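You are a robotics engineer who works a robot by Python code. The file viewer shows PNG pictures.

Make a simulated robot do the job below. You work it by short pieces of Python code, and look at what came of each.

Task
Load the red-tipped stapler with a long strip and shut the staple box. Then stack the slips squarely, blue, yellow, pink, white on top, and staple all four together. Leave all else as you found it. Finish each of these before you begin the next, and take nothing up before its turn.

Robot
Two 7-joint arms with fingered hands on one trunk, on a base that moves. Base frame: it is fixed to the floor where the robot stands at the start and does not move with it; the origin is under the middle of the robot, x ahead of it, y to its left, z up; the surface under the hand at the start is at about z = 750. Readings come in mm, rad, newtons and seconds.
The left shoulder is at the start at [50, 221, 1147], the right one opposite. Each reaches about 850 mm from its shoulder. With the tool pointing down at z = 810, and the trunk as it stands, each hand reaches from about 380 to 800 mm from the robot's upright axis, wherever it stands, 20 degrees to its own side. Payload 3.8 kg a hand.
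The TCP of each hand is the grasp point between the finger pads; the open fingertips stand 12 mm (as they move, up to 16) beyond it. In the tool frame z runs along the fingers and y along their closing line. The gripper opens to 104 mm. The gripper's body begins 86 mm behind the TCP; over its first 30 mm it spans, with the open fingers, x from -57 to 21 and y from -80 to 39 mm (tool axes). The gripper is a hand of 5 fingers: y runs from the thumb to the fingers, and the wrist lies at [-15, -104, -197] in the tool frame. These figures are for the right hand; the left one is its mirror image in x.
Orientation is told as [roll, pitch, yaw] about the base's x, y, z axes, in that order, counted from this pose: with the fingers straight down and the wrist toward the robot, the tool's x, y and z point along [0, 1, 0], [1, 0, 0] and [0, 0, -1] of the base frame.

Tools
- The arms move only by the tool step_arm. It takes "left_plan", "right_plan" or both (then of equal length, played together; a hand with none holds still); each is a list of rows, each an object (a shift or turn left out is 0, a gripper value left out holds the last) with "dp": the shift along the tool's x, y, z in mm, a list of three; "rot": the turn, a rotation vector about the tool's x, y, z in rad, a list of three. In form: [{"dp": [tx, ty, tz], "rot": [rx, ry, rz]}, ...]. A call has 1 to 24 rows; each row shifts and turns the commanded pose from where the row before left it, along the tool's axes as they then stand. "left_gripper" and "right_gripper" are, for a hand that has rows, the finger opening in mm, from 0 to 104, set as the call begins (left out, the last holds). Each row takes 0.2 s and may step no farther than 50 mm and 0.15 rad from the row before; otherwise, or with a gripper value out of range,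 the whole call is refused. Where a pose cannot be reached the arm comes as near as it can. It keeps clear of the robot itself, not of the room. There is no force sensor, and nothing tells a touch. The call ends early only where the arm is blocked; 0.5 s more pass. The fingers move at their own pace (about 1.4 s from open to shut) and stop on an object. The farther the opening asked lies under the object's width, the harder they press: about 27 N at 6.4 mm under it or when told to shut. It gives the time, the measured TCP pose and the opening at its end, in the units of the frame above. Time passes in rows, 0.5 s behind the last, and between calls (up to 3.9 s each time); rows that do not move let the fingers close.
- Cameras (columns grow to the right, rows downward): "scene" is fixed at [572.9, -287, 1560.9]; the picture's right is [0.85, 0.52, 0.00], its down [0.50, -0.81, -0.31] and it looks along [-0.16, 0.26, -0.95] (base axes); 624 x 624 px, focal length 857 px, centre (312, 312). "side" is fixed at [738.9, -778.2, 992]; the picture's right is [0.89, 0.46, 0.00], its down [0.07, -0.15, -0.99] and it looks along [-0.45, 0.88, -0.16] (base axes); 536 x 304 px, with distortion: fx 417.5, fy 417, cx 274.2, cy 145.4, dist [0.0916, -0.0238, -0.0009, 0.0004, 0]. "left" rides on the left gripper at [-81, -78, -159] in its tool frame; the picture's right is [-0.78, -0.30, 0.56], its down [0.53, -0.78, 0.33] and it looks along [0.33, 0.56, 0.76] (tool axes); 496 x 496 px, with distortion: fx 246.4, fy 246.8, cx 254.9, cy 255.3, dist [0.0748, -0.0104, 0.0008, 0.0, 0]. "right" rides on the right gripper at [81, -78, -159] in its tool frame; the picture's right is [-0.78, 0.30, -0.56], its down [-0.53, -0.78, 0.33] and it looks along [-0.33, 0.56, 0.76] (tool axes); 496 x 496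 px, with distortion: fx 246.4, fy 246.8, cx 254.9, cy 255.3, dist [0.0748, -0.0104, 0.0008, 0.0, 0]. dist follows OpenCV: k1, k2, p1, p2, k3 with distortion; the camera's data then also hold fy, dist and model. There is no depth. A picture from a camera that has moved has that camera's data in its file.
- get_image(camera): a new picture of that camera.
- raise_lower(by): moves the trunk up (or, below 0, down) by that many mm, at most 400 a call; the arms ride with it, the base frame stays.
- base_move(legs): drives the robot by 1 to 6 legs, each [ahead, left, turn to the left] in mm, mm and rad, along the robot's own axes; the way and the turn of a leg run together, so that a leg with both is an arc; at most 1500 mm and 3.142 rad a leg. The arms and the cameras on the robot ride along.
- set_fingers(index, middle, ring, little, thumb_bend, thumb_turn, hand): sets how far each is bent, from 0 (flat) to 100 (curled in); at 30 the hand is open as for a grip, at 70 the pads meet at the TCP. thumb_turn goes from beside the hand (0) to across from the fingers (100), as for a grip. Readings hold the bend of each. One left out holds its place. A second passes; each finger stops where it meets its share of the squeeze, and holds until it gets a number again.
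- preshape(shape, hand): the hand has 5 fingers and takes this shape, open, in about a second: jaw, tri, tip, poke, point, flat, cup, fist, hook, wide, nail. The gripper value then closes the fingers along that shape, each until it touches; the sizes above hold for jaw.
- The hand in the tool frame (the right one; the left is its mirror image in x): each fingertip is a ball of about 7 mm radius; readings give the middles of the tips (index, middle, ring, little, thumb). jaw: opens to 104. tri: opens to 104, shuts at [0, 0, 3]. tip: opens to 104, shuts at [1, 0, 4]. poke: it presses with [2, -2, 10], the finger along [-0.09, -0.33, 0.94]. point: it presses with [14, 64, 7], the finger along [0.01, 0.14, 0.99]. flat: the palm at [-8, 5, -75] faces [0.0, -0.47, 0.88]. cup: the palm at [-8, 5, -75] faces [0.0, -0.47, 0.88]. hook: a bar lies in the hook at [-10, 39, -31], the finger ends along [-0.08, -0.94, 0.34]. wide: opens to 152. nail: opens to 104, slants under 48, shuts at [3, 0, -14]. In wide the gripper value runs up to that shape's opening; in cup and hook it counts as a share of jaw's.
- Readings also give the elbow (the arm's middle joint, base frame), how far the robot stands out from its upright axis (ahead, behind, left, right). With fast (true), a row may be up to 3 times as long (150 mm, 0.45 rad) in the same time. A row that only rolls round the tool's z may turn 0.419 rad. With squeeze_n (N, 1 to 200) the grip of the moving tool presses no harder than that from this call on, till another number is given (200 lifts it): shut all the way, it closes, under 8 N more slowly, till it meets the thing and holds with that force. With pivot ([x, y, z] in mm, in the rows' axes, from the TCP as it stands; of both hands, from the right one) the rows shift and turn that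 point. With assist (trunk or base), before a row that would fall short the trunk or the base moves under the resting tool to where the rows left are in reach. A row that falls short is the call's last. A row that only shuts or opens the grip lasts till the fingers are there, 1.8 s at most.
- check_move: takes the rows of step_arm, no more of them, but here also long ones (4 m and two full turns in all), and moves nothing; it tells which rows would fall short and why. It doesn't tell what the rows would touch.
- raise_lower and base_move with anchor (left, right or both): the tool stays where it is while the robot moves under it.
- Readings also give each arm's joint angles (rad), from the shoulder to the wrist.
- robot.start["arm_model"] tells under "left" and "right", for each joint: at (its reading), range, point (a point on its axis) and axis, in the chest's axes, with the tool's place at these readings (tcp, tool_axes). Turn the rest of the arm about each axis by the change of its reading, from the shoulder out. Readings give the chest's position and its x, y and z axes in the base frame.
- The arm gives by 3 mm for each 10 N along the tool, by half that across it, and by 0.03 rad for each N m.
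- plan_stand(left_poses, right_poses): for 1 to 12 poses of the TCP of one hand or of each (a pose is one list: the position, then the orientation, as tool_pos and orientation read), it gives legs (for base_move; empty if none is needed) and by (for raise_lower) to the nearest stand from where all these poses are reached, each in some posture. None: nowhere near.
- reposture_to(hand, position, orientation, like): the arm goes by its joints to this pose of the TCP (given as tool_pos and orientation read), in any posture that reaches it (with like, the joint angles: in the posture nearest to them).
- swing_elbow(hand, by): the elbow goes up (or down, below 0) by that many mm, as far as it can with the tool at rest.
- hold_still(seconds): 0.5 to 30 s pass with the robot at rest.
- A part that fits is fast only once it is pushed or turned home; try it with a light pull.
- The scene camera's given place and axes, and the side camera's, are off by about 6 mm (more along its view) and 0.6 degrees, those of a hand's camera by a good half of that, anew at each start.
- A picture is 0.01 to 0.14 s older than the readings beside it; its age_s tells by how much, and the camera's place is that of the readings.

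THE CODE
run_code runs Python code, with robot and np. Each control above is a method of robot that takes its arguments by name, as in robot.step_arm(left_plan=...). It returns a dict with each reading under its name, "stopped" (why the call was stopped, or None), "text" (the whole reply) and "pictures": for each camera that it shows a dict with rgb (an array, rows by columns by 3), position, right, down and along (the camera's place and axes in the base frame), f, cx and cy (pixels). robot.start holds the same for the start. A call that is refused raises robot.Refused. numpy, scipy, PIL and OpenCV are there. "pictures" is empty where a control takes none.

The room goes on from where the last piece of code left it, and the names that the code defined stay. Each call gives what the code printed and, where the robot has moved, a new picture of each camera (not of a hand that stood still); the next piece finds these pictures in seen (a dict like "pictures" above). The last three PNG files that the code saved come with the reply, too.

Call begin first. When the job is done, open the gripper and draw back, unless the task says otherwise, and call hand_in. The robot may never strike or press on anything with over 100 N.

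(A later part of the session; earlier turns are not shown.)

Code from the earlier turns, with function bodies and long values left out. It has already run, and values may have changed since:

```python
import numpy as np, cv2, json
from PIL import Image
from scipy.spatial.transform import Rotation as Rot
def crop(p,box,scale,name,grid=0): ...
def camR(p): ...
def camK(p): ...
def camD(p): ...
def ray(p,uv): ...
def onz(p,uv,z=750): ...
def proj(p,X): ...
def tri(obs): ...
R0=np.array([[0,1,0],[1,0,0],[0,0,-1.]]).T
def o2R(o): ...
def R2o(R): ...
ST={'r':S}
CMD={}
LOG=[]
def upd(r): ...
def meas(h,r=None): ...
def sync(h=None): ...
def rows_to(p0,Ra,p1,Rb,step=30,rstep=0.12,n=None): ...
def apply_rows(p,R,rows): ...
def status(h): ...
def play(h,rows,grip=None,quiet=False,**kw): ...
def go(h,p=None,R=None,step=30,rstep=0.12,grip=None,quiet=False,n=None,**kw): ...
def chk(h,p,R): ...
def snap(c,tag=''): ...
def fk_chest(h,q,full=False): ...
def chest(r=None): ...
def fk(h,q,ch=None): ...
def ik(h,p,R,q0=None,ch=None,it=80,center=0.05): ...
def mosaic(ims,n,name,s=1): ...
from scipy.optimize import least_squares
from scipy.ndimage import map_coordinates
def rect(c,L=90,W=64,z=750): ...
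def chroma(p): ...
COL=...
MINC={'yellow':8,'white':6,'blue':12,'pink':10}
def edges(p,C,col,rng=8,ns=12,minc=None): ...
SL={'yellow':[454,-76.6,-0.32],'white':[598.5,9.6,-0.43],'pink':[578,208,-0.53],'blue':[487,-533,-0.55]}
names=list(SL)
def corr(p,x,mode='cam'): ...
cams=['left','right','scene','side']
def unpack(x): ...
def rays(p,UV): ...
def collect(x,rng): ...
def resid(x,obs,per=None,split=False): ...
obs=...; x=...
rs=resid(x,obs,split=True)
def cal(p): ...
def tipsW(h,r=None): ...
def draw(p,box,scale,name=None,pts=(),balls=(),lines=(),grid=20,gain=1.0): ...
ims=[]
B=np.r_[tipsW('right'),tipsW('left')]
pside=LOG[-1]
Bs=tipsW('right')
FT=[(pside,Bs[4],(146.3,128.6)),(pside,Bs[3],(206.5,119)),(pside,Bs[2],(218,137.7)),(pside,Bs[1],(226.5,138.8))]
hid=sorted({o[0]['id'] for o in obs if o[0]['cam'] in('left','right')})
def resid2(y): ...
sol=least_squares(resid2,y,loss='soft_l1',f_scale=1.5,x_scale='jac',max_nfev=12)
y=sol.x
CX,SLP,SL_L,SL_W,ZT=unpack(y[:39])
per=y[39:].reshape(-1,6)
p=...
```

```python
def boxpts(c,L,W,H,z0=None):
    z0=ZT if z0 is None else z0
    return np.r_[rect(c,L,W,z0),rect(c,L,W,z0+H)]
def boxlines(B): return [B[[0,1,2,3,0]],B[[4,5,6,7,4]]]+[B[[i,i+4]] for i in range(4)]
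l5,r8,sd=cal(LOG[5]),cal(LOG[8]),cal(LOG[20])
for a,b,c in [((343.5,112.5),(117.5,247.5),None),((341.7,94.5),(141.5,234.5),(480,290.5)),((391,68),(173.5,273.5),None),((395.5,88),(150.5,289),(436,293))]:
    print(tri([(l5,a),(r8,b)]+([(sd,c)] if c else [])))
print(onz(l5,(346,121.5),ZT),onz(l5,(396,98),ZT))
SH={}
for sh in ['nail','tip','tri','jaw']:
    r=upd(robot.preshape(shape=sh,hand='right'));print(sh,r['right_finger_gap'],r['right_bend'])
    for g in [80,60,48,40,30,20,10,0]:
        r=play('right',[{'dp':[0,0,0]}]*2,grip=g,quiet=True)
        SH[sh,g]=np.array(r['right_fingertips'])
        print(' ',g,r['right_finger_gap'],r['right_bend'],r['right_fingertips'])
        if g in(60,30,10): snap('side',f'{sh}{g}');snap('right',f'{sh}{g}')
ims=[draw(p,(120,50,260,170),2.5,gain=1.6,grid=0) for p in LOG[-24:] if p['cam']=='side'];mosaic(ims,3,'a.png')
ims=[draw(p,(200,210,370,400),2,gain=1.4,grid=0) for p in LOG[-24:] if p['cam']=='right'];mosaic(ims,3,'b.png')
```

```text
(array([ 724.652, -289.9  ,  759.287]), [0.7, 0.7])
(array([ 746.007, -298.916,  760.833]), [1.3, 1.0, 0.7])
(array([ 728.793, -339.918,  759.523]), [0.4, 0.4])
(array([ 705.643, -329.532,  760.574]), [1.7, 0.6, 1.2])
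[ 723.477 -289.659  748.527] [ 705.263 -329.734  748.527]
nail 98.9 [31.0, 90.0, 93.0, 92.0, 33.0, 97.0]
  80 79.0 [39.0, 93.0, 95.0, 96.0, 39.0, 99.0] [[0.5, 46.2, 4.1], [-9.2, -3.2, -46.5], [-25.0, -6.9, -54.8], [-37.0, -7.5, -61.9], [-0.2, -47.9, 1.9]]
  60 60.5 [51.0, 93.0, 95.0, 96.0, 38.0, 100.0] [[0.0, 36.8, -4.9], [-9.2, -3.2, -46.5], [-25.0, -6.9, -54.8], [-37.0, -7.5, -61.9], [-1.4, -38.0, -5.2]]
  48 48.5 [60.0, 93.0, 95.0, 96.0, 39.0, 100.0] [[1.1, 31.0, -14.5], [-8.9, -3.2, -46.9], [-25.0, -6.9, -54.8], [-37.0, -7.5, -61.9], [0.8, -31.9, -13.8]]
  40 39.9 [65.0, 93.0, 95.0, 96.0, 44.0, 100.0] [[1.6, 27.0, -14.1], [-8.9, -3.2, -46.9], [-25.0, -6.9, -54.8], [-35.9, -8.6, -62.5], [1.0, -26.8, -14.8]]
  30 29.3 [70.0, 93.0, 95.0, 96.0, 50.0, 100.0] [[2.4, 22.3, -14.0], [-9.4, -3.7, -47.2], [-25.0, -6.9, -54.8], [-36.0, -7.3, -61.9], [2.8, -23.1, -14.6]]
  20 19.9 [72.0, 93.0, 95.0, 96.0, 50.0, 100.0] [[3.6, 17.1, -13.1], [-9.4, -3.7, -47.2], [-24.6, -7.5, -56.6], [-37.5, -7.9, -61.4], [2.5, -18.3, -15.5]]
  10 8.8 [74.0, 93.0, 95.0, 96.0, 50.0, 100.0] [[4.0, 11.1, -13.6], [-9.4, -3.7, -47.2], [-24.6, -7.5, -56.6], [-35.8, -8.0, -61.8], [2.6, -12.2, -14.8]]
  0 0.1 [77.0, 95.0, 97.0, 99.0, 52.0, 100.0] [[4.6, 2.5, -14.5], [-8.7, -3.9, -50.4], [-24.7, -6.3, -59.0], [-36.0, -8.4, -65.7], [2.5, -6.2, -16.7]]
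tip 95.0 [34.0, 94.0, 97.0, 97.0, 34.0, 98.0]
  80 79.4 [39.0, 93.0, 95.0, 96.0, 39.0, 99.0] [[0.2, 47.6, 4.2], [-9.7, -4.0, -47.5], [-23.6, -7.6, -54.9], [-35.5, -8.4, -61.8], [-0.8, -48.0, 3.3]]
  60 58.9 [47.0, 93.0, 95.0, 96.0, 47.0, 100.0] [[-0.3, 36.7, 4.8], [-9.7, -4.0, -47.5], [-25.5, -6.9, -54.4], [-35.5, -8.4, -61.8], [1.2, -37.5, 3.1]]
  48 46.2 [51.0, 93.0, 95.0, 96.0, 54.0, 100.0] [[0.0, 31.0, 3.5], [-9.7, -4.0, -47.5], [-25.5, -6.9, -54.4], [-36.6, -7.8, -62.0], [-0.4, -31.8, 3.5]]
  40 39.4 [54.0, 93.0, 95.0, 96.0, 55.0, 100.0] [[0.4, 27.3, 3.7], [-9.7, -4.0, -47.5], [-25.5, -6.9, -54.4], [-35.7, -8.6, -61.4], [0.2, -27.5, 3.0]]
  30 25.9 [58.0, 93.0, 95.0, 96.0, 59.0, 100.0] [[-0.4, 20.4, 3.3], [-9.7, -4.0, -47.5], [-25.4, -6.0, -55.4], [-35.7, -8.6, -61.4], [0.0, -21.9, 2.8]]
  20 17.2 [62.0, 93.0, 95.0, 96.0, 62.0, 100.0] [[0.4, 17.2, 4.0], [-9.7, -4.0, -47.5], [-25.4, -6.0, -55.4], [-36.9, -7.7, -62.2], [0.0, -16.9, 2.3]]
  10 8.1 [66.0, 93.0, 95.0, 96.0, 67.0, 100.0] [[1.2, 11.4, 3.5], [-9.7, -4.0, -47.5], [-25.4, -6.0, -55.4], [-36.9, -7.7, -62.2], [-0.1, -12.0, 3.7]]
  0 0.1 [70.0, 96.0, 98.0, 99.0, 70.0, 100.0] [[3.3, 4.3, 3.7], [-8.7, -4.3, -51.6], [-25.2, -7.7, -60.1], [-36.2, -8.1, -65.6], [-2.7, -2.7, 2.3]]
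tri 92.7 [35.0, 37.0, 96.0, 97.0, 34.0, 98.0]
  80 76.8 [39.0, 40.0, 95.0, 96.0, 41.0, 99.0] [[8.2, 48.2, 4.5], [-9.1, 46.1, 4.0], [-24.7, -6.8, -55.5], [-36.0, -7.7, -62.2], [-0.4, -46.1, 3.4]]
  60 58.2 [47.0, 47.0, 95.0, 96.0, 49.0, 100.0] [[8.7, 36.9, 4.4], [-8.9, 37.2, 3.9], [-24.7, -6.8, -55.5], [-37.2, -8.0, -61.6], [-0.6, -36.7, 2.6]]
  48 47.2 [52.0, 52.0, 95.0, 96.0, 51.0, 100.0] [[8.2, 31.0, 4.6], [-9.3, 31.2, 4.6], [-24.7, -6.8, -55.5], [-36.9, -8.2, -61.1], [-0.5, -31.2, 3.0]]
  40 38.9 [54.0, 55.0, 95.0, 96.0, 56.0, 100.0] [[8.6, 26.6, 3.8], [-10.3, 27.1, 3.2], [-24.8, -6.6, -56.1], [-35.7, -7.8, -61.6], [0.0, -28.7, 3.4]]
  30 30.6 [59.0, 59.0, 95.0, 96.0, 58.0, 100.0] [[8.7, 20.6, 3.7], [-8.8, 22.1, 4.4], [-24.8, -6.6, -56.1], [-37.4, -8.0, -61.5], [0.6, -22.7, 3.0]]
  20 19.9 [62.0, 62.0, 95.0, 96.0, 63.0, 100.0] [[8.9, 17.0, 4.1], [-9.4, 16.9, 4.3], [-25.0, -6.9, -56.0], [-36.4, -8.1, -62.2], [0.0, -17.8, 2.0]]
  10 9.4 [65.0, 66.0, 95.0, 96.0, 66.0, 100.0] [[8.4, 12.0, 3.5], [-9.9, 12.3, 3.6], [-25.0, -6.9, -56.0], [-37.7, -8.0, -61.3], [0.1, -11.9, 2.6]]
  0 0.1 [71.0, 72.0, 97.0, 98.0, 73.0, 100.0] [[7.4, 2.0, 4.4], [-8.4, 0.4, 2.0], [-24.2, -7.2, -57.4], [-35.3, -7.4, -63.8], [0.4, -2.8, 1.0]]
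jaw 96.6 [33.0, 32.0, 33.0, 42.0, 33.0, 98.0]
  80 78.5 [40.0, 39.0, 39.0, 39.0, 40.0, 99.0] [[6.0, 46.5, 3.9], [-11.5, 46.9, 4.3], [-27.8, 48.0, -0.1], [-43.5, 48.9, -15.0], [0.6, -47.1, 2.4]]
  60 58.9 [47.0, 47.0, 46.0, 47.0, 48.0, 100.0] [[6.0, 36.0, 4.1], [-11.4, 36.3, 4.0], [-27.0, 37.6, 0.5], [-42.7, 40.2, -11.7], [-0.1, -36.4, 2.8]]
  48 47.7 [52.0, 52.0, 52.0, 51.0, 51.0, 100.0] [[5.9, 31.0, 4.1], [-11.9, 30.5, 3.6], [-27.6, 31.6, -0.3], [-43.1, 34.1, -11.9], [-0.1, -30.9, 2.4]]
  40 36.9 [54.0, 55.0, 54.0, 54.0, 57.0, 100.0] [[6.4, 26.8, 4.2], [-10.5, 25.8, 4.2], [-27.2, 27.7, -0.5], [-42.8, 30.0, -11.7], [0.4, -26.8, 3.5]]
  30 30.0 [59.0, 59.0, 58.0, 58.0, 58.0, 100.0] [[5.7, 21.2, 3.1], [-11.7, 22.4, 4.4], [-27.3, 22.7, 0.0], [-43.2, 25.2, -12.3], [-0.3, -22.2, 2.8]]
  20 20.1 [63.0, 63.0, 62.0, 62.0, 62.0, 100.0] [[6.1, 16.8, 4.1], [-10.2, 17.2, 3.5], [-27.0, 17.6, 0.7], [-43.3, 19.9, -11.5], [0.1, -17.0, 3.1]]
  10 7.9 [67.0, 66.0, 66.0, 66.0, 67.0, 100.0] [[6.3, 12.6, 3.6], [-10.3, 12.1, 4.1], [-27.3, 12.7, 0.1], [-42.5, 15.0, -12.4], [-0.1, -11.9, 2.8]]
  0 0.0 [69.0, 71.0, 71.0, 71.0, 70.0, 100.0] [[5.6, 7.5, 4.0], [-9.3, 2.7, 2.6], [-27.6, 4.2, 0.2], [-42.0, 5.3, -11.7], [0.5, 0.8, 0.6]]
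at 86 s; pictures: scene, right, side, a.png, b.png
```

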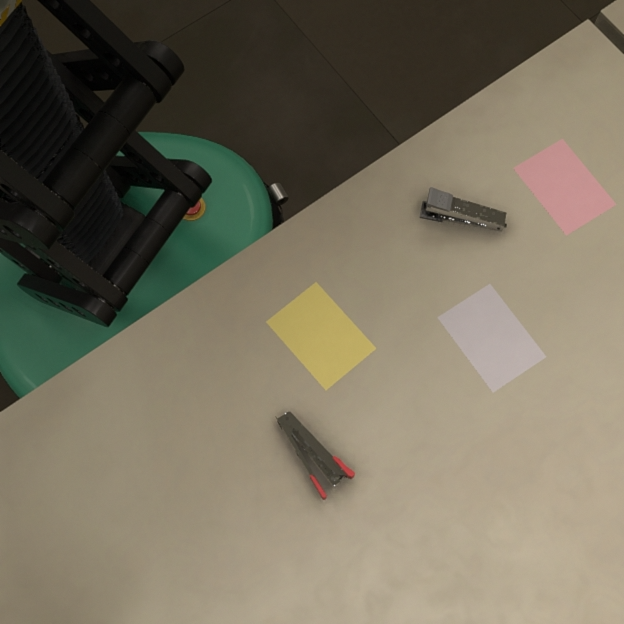

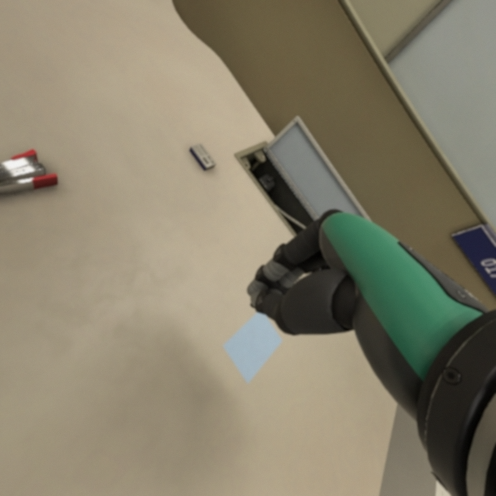

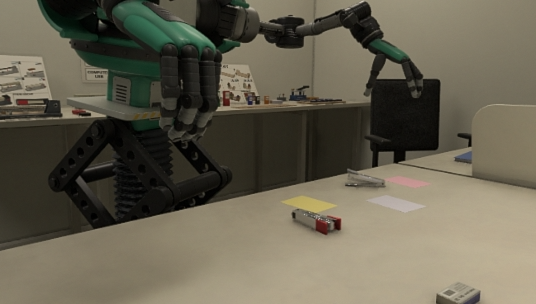

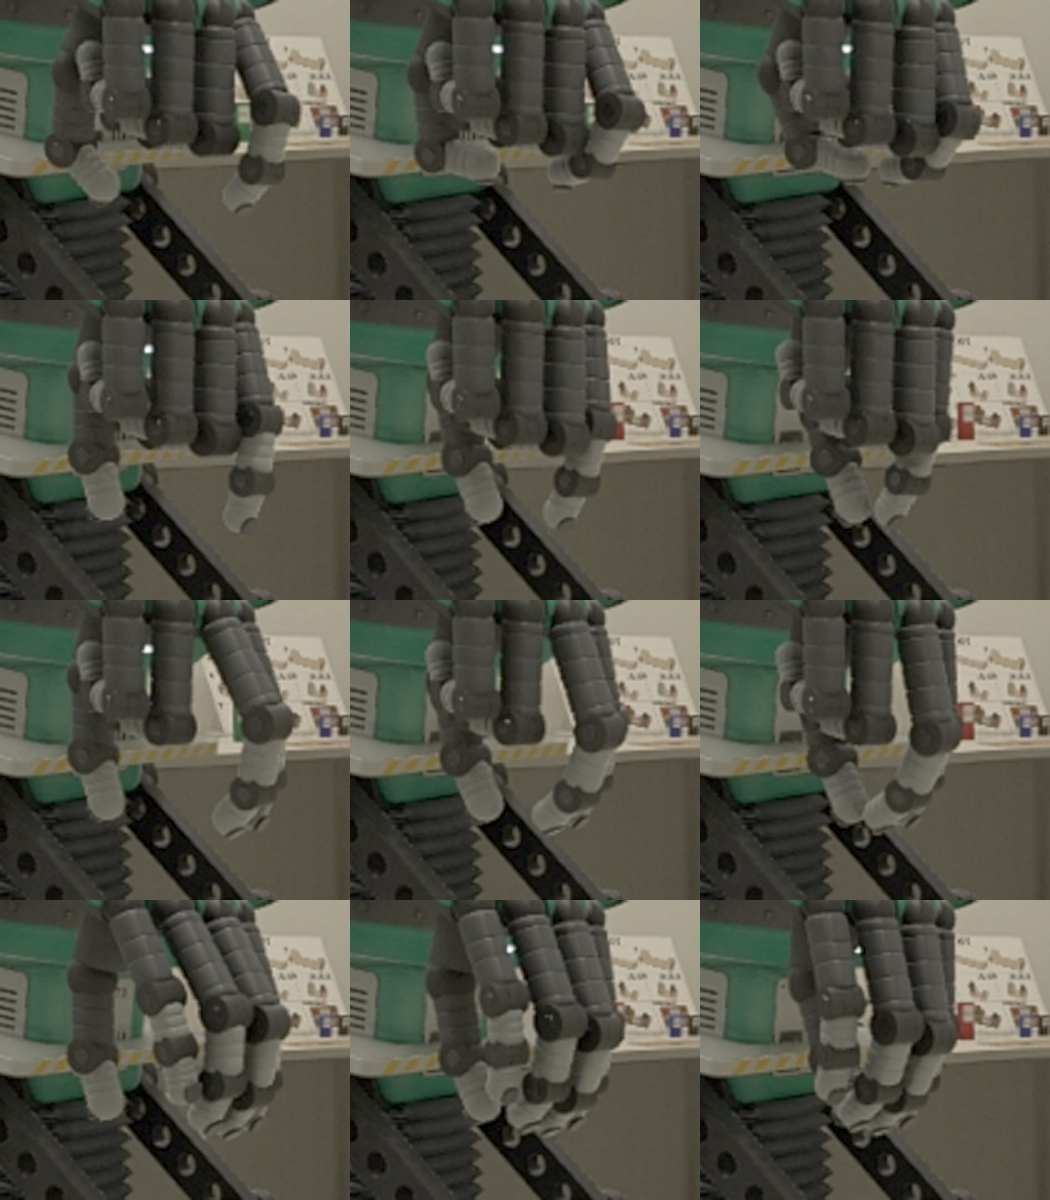

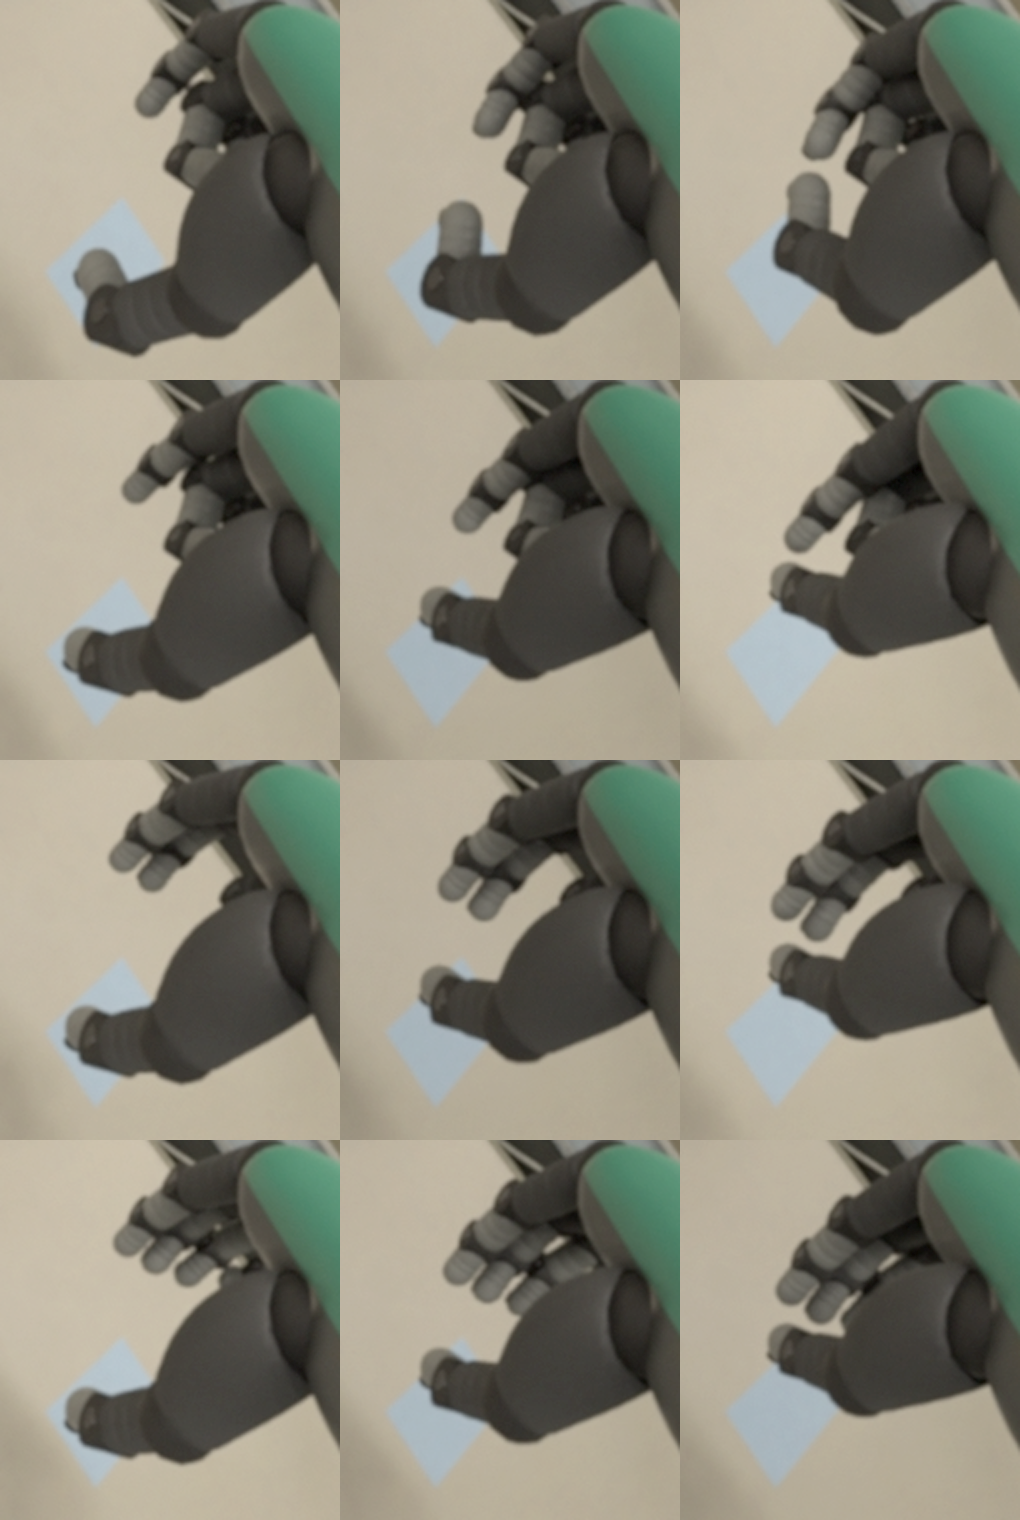

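```python
sc=cal(LOG[19]);g=sc['rgb'].astype(float).mean(2)
E=[]
for u in list(range(60,260,10))+list(range(320,580,10)):
    v0=int(411-(411-19)*u/590);col=g[v0-7:v0+8,u];a,b=col[:3].mean(),col[-3:].mean()
    e=v0+7.5-((col-a)/(b-a)).sum();E.append(onz(sc,(u,e),ZT)[:2])
E=np.array(E);m=E.mean(0);d=np.linalg.svd(E-m)[2][0];d*=np.sign(d[1]);TH=np.arctan2(d[1],d[0])-np.pi/2
U_=np.array([np.cos(TH),np.sin(TH),0]);V_=np.array([-np.sin(TH),np.cos(TH),0]);Z_=np.array([0,0,1.])
UE=m@U_[:2];print(TH,UE,(E@U_[:2]).std())
RT=np.c_[U_,V_,Z_]
def W(u,v,h=0): return U_*u+V_*v+Z_*(ZT+h)
def T(p): return np.array([p@U_,p@V_,p[2]-ZT])
for n in SLP: print(n,T(np.r_[SLP[n][:2],ZT]),SLP[n][2]-TH)
print('box',T(np.array([726,-314.5,ZT])))
play('right',[{'dp':[0,0,0]}]*2,grip=60,quiet=True)
go('right',[480,-300,930],[0,0,0],quiet=True);go('left',[480,250,950],[0,0,0],quiet=True)
r=upd(robot.base_move(legs=[[0,0,TH],[10,-50,0]]));print(r['text']);sync()
```

```text
-0.3934607669584236 324.87605308184305 0.1346863943352474
yellow [444.67  109.515   0.   ] 0.06967121546582078
white [545.637 243.213   0.   ] -0.05306981585824544
pink [464.793 410.12    0.   ] -0.06944378253536299
blue [ 644.714 -310.774    0.   ] -0.08652983980877266
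box [791.1   -12.129   0.   ]
time: 92.7
left_tool_pos: [530.7, -3.8, 948.8]
left_orientation: [-0.002, -0.004, -0.397]
left_finger_gap: 103.7
left_shape: jaw
left_bend: [30.0, 30.0, 30.0, 30.0, 30.0, 97.0]
left_fingertips: [[-6.5, 57.6, 3.3], [10.8, 60.0, 4.9], [28.3, 60.0, 0.2], [43.2, 56.2, -18.7], [-0.3, -58.9, 2.1]]
left_joint angles: [1.41, 1.33, -1.26, 2.222, 1.011, -1.227, 0.956]
left_elbow: [315.1, 353.9, 1127.6]
right_tool_pos: [317.2, -509.2, 933.2]
right_orientation: [0.002, 0.0, -0.394]
right_finger_gap: 58.6
right_shape: jaw
right_bend: [47.0, 47.0, 47.0, 47.0, 49.0, 99.0]
right_fingertips: [[5.6, 36.8, 4.5], [-10.8, 37.1, 4.9], [-27.3, 36.7, -0.7], [-43.6, 40.1, -12.3], [0.8, -37.8, 2.8]]
right_joint angles: [0.469, 1.267, -0.288, 2.187, 0.956, -1.272, 0.705]
right_elbow: [-103.8, -549.0, 1066.8]
trunk travel left (down, up): [-227.0, 230.0]
robot x, y, heading: [-10.4, -47.1, -0.39]
stands out: [558.0, 356.0, 569.0, 573.0]
chest position: [-0.2, -51.1, 1154.3]
chest axes: [[0.9135, -0.3825, -0.1385], [0.3861, 0.9225, -0.0012], [0.1283, -0.0524, 0.9904]]
at 93 s; pictures: scene, right, left, side
```

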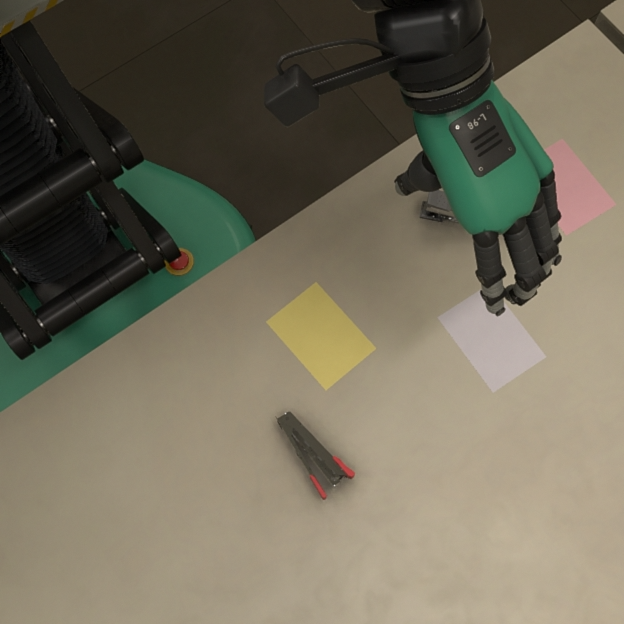

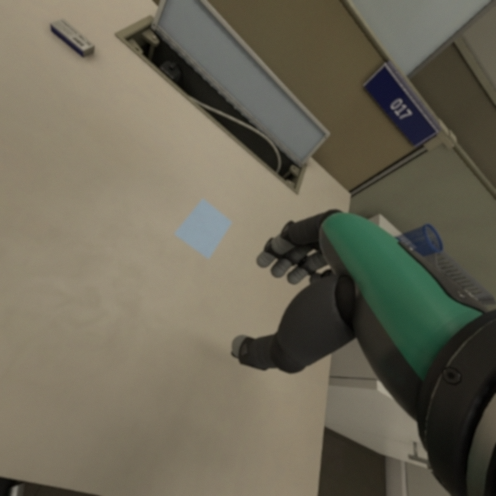

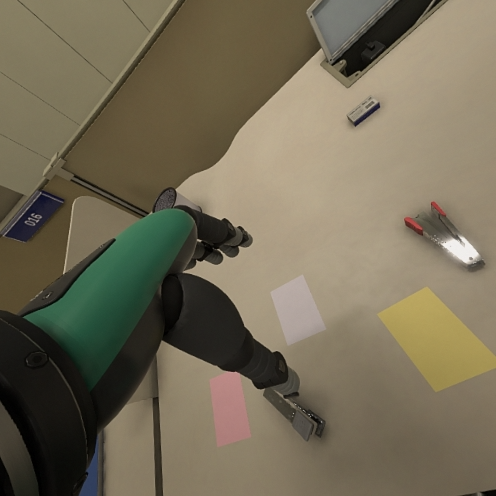

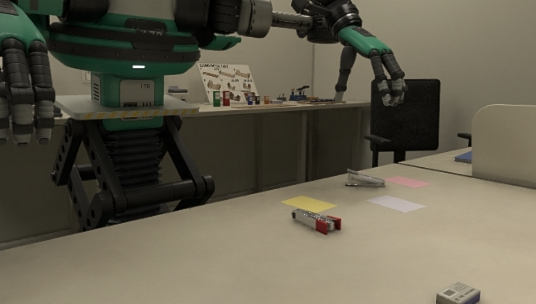

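```python
TC={h:globals()['TCAM_'+h] for h in('left','right')}
def est(h,p=None):
    p=p or snap(h)
    t,R=p['tool'];Rc=camR(p)@camR(TC[h]).T
    Rm=Rot.from_matrix([R,Rc]).mean().as_matrix()
    return (t+p['position']-Rm@TC[h]['position'])/2,Rm
def camat(h,t,R,base=None):
    v=cal(TC[h]);q=dict(base or v);q['position']=t+R@v['position'];q['right'],q['down'],q['along']=(R@camR(v)).T;return q
def shot(c,tag=''):
    p=snap(c,tag)
    if c in('left','right'):
        t,R=est(c,p);q=camat(c,t,R,p);q['est']=(t,R);q['B']=t+p['tips']@R.T;return q
    return cal(p)
def ori(yaw=0,pitch=0,roll=0):
    # in the table frame
    return RT@Rot.from_euler('xyz',[roll,pitch,yaw]).as_matrix()@R0
def fine(h,p,R=None,tol=0.9,it=3,show=True,**kw):
    R=CMD[h][1] if R is None else R;p=np.array(p,float)
    go(h,p,R,quiet=True,**kw)
    for k in range(it+1):
        t,Rm=est(h);e=p-t;er=Rot.from_matrix(R@Rm.T).as_rotvec()
        if (np.linalg.norm(e)<tol and np.linalg.norm(er)<0.008) or k==it or np.linalg.norm(e)>12: break
        CMD[h]=(t,Rm if np.linalg.norm(er)>=0.008 else R);go(h,p,R,quiet=True,n=2)
    if show: print(h,'at',T(t),'err',RT.T@(t-p),round(np.linalg.norm(er),3),'k',k,'gap',ST['r'][h+'_finger_gap'],'q',np.array(ST['r'][h+'_joint angles']).round(2))
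    return t,Rm
def grip(h,g,n=None,rows=2):
    kw={} if n is None else {'squeeze_n':n}
    r=play(h,[{'dp':[0,0,0]}]*rows,grip=g,quiet=True,**kw);print(h,'gap',r[h+'_finger_gap'],'tips',r[h+'_fingertips'],'bend',r[h+'_bend']);return r
def shape(h,s): return upd(robot.preshape(shape=s,hand=h))
BODY=np.array([[-15,-104,-197,55],[-15,-70,-163,48],[-15,-40,-130,42],[-15,-10,-105,40],[8,20,-85,15],[-48,15,-90,14],[5,-45,-95,28],[86,-86,-170,30],[45,-85,-175,12]],float)
def body(h,t,R,extra=()):
    B=np.array(list(BODY)+list(extra),float)
    if h=='left':B[:,0]*=-1
    return t+B[:,:3]@R.T,B[:,3]
for h in('left','right'):
    p=shot(h)
    for n in names:
        e=edges(p,rect(SLP[n],SL_L,SL_W,ZT),n,6)
        if len(e)>30:
            ks=np.array([k for k,_ in e]);X=np.array([onz(p,u,ZT) for _,u in e]);C=rect(SLP[n],SL_L,SL_W,ZT)
            out=[]
            for k in range(4):
                d=C[(k+1)%4]-C[k];d/=np.linalg.norm(d);nn=np.array([d[1],-d[0],0]);out.append(round(float(np.median((X[ks==k]-C[k])@nn)),1) if (ks==k).any() else None)
            print(h,n,out)
go('left',W(480,260,200),ori(),quiet=True)
shape('right','tri');grip('right',48)
print(chk('right',W(791,-12,12),ori(-0.02)))
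print(ik('right',W(791,-12,12),ori()))
go('right',W(620,-120,150),ori());
```

```text
left yellow [-1.1, 0.6, 1.0, -0.7]
left white [-0.9, 0.8, 1.1, -0.7]
left pink [-0.8, 0.8, 0.8, -0.9]
right blue [-1.3, -0.0, 1.4, 0.1]
right gap 48.2 tips [[8.6, 30.7, 4.0], [-9.1, 31.4, 4.3], [-24.3, -7.7, -54.8], [-36.5, -8.5, -61.4], [0.3, -31.8, 2.8]] bend [52.0, 52.0, 95.0, 96.0, 51.0, 100.0]
right hand would fall short: row 8, 9 (row 8: the arm is stretched; short by 32.0 mm and 0.0 rad; the last pose is in reach with the trunk moved by -150.0 mm; with assist the robot looks for a place from which the rows are in reach)
right fingertips at the last pose, as now bent (base frame): [[757.0, -320.0, 757.0], [750.0, -336.0, 757.0], [709.0, -335.0, 816.0], [704.0, -345.0, 823.0], [696.0, -302.0, 758.0]]
(array([ 1.34 , -0.329, -1.147,  0.091,  0.529, -0.699,  0.677]), np.float64(78.84823731776638), np.float64(0.059451253032730744), np.float64(0.05578705262287448))
right t 98.5 pos [ 527.8 -345.4  896. ] ori [ 0.001  0.003 -0.394] err [ 1.182  3.13  -2.527] [ 0.002  0.002 -0.001] gap 48.5 q [ 1.04  0.35 -0.83  1.58  0.42 -1.5   0.77] stop None
at 98 s; pictures: scene, right, left, side
```

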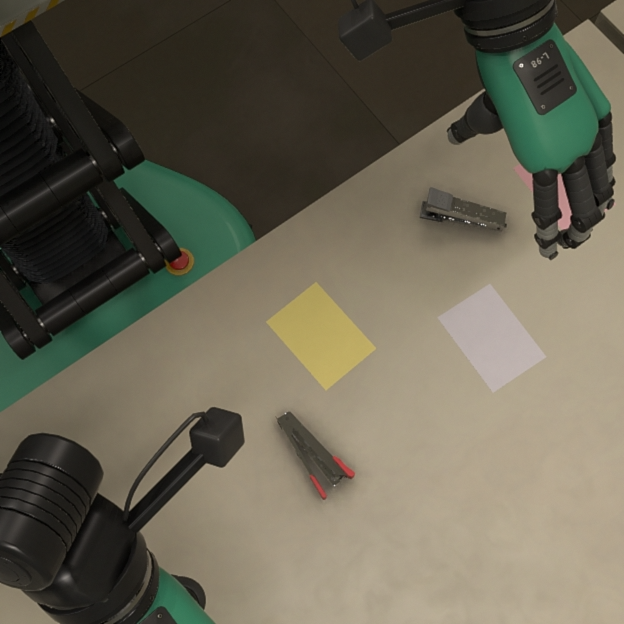

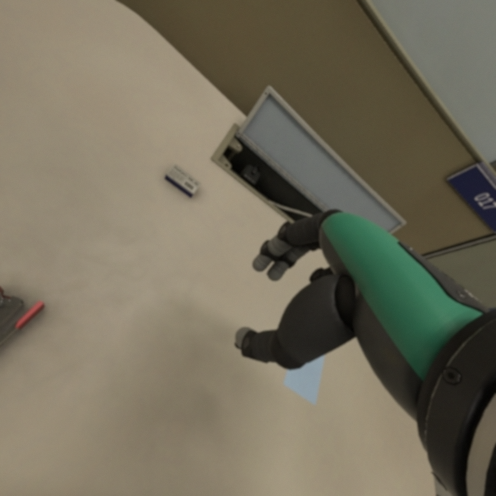

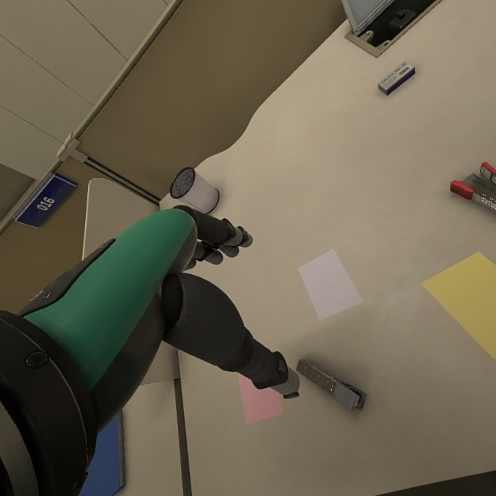

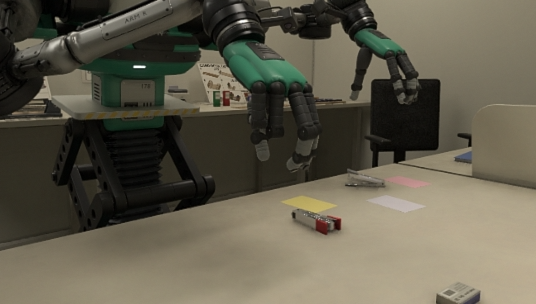

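```python
sc,sd=shot('scene'),shot('side')
X,e=tri([(sc,(168,247)),(sd,(207,187))]);print(T(X),e)
r=upd(robot.base_move(legs=[[60,0,0]]));sync();print(r['stopped'],r['robot x, y, heading'])
print(chk('right',W(791,-12,12),ori(-0.02)))
p=shot('right')
print('hatch corner',T(onz(p,(212,158),ZT)))
fine('right',W(785,-12,60),ori(-0.02))
p=shot('right');BX=[726,-314.5,np.radians(66.3)];B=boxpts(BX,44,24,11.5)
draw(p,(170,200,330,380),5,'a.png',lines=boxlines(B),balls=p['B'][[0,1,4]])
sd=shot('side');draw(sd,(400,190,536,304),7,'b.png',lines=boxlines(B),balls=p['B'][[0,1,4]])
```

```text
[266.681  21.714   5.791] [21.9, 21.9]
None [47.1, -71.4, -0.395]
right hand would fall short: row 4 (row 4: the arm is stretched; short by 26.0 mm and 0.0 rad; the last pose is in reach with the trunk moved by -150.0 mm; with assist the robot looks for a place from which the rows are in reach)
right fingertips at the last pose, as now bent (base frame): [[757.0, -319.0, 758.0], [750.0, -334.0, 758.0], [709.0, -334.0, 817.0], [704.0, -343.0, 824.0], [696.0, -301.0, 759.0]]
hatch corner [936.708 -28.43    0.   ]
right at [779.238 -14.162  61.416] err [-5.762 -2.162  1.416] 0.007 k 3 gap 48.5 q [ 1.38 -0.33 -0.81  0.2   0.28 -0.86  0.66]
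at 104 s; pictures: scene, right, left, side, a.png, b.png
```

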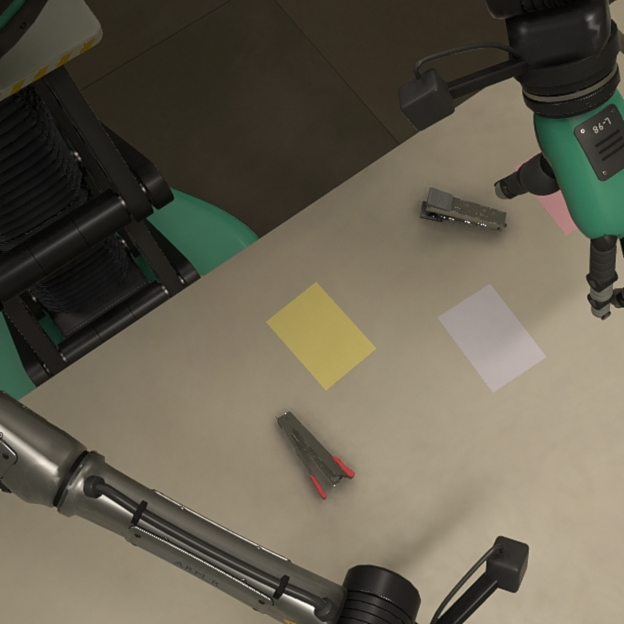

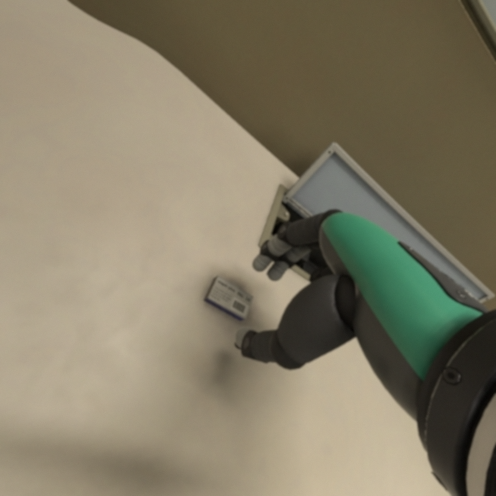

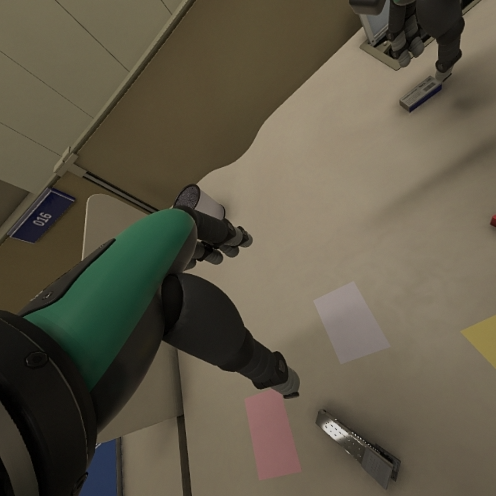

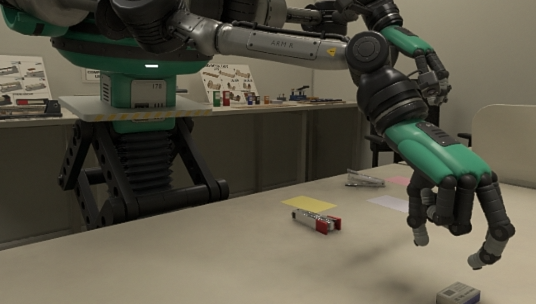

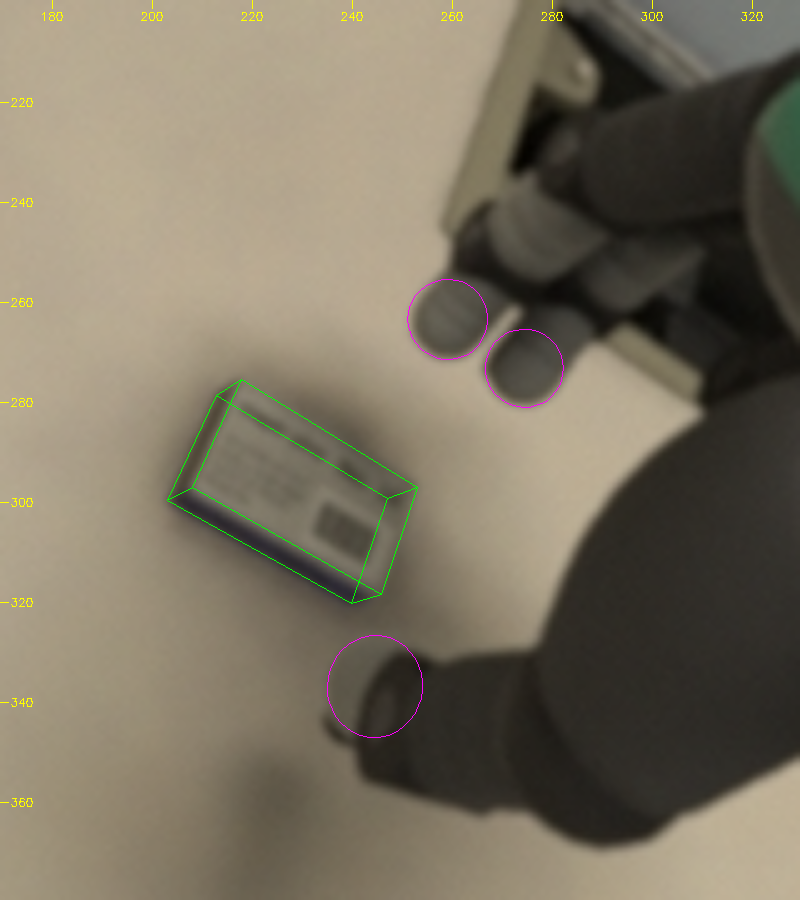

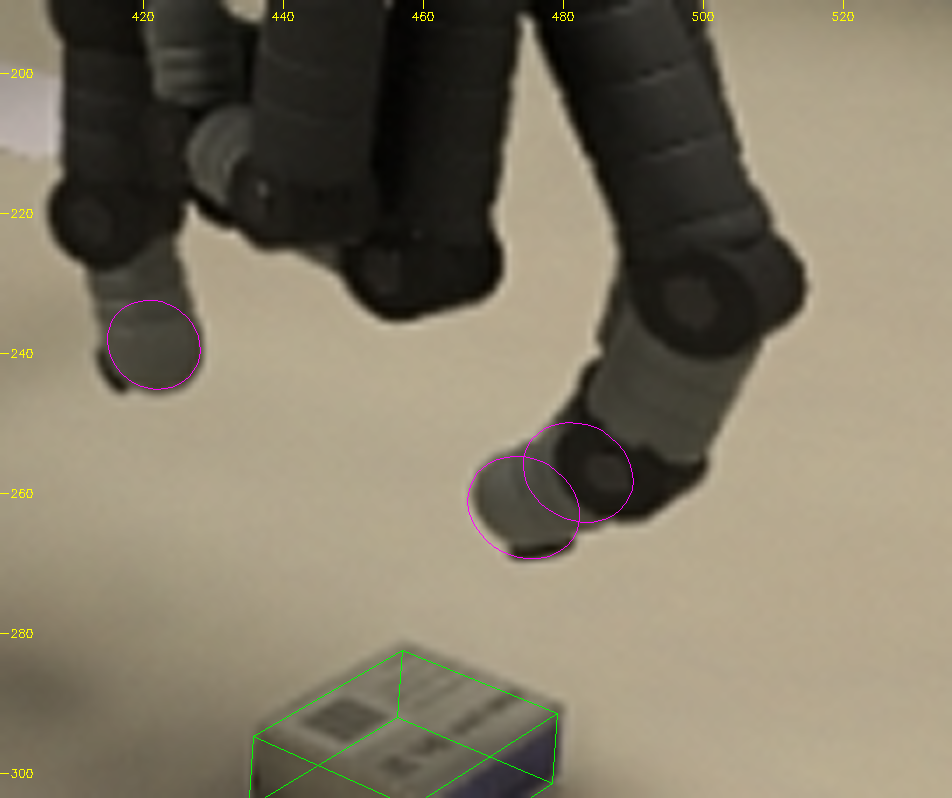

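```python
r=ST['r'];print(r['text'])
sc,sd=shot('scene'),shot('side')
draw(sc,(0,80,280,420),3,'a.png',gain=2.2);draw(sd,(40,80,260,260),5,'b.png',gain=2.2)
for a,b in [((185,272),(222,188)),((37,375),(100,213)),((100,35),(199,113))]:
    X,e=tri([(sc,a),(sd,b)]);print(T(X),e)
print(T(np.array(r['chest position'])))
```

```text
time: 103.7
left_tool_pos: [599.3, 32.3, 950.2]
left_orientation: [0.0, -0.002, -0.397]
left_finger_gap: 103.7
left_shape: jaw
left_bend: [30.0, 30.0, 30.0, 30.0, 30.0, 97.0]
left_fingertips: [[-6.5, 57.6, 3.3], [10.8, 60.0, 4.9], [28.3, 60.0, 0.2], [43.2, 56.2, -18.7], [-0.3, -58.9, 2.1]]
left_joint angles: [1.375, 1.517, -1.239, 2.21, 1.108, -1.094, 0.799]
left_elbow: [330.7, 363.0, 1144.1]
right_tool_pos: [713.5, -312.1, 809.8]
right_orientation: [-0.002, -0.008, -0.412]
right_finger_gap: 48.5
right_shape: tri
right_bend: [52.0, 51.0, 95.0, 96.0, 51.0, 100.0]
right_fingertips: [[8.6, 30.7, 4.0], [-9.1, 31.4, 4.3], [-24.3, -7.7, -54.8], [-36.5, -8.5, -61.4], [0.3, -31.8, 2.8]]
right_joint angles: [1.377, -0.33, -0.813, 0.197, 0.283, -0.857, 0.663]
right_elbow: [291.4, -288.9, 1083.2]
right hand out of reach, approached as far as the arm can: row 1 (row 1: the arm is stretched; short by 3.0 mm and 0.0 rad)
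right joints allow a turn about the tool's z of: [0.0, -0.524]
trunk travel left (down, up): [-227.0, 229.0]
robot x, y, heading: [46.8, -71.3, -0.395]
stands out: [776.0, 389.0, 579.0, 343.0]
chest position: [54.4, -75.1, 1156.1]
chest axes: [[0.9137, -0.3824, -0.1374], [0.3861, 0.9225, -0.0001], [0.1268, -0.0529, 0.9905]]
[305.802  25.353  12.356] [15.4, 15.4]
[ 292.726 -177.203   -3.533] [43.8, 43.8]
[122.957  80.118 146.628] [12.8, 12.8]
[ 79.036 -48.505 407.573]
at 104 s; pictures: a.png, b.png
```

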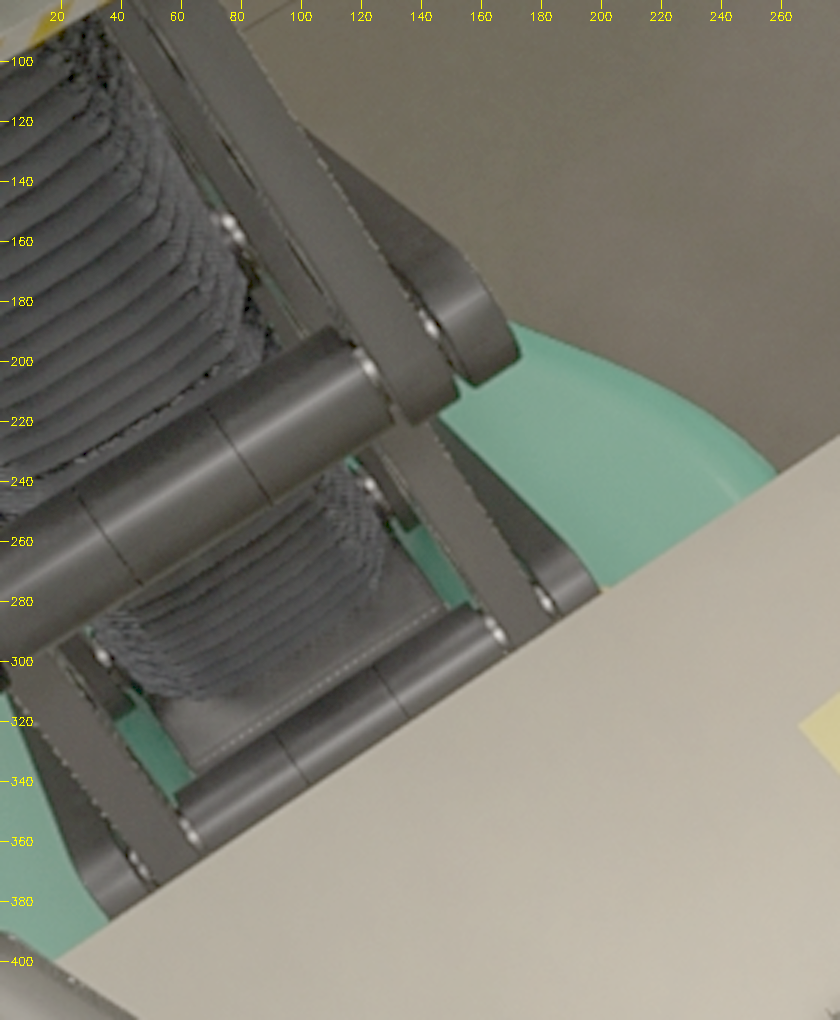

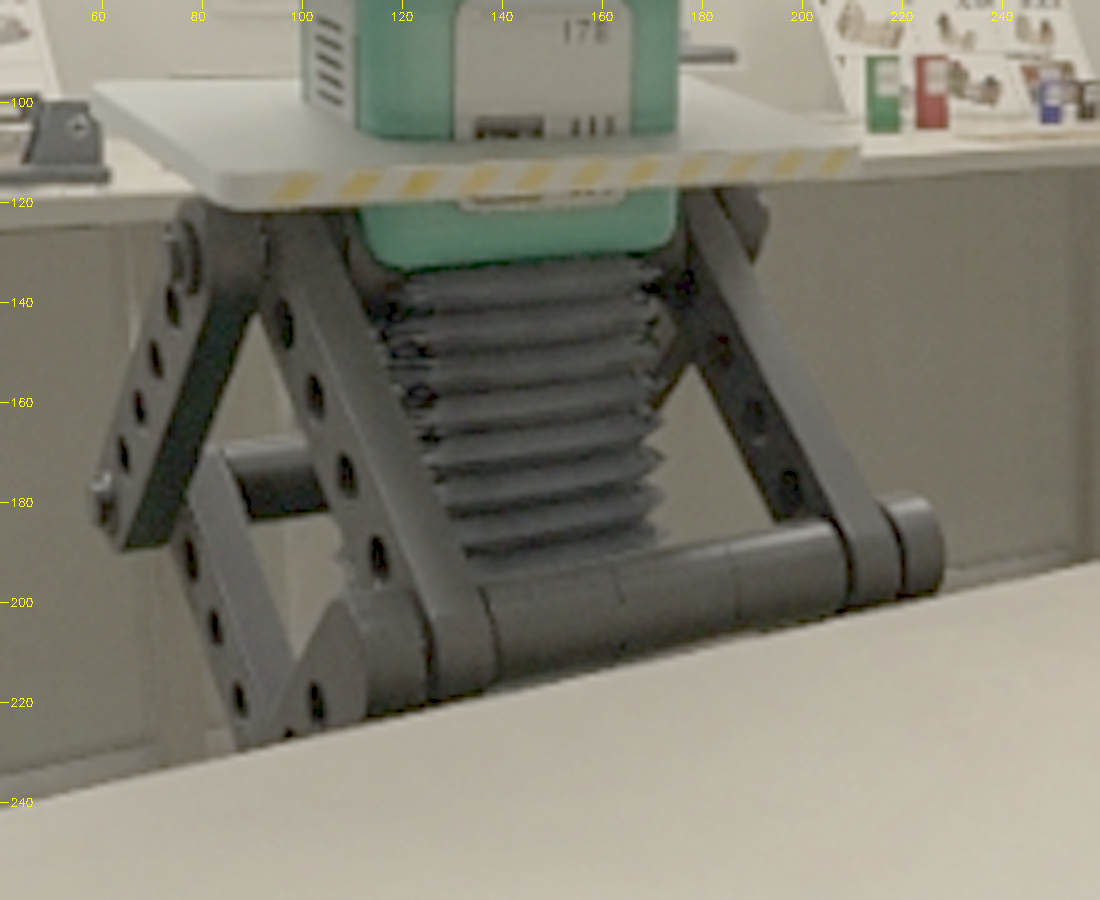

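```python
X,e=tri([(sc,(165,198)),(sd,(225,190))]);print(T(X),e)
sync('right');go('right',W(700,-110,150),ori(-0.1),quiet=True);go('left',W(520,180,240),ori(),quiet=True)
r=upd(robot.raise_lower(by=-60));print(r['stopped'])
r=upd(robot.base_move(legs=[[0,0,0.2]]));sync();print(r['stopped'],r['robot x, y, heading'])
print(chk('right',W(791,-12,12),ori(-0.02)))
fine('right',W(791,-12,50),ori(-0.02))
p=shot('right');BX=[726,-314.5,np.radians(66.3)];B=boxpts(BX,44,24,11.5)
draw(p,(170,200,330,380),5,'a.png',lines=boxlines(B),balls=p['B'][[0,1,4]])
```

```text
[221.889  69.863 -16.024] [0.3, 0.3]
None
None [44.7, -71.0, -0.196]
every row is in reach
right fingertips at the last pose, as now bent (base frame): [[756.0, -319.0, 756.0], [750.0, -335.0, 756.0], [708.0, -334.0, 815.0], [703.0, -344.0, 822.0], [695.0, -301.0, 757.0]]
right at [791.037 -12.525  50.401] err [ 0.037 -0.525  0.401] 0.005 k 3 gap 48.7 q [ 1.18  0.16 -0.7   1.11  0.23 -1.36  0.75]
at 113 s; pictures: scene, right, left, side, a.png
```

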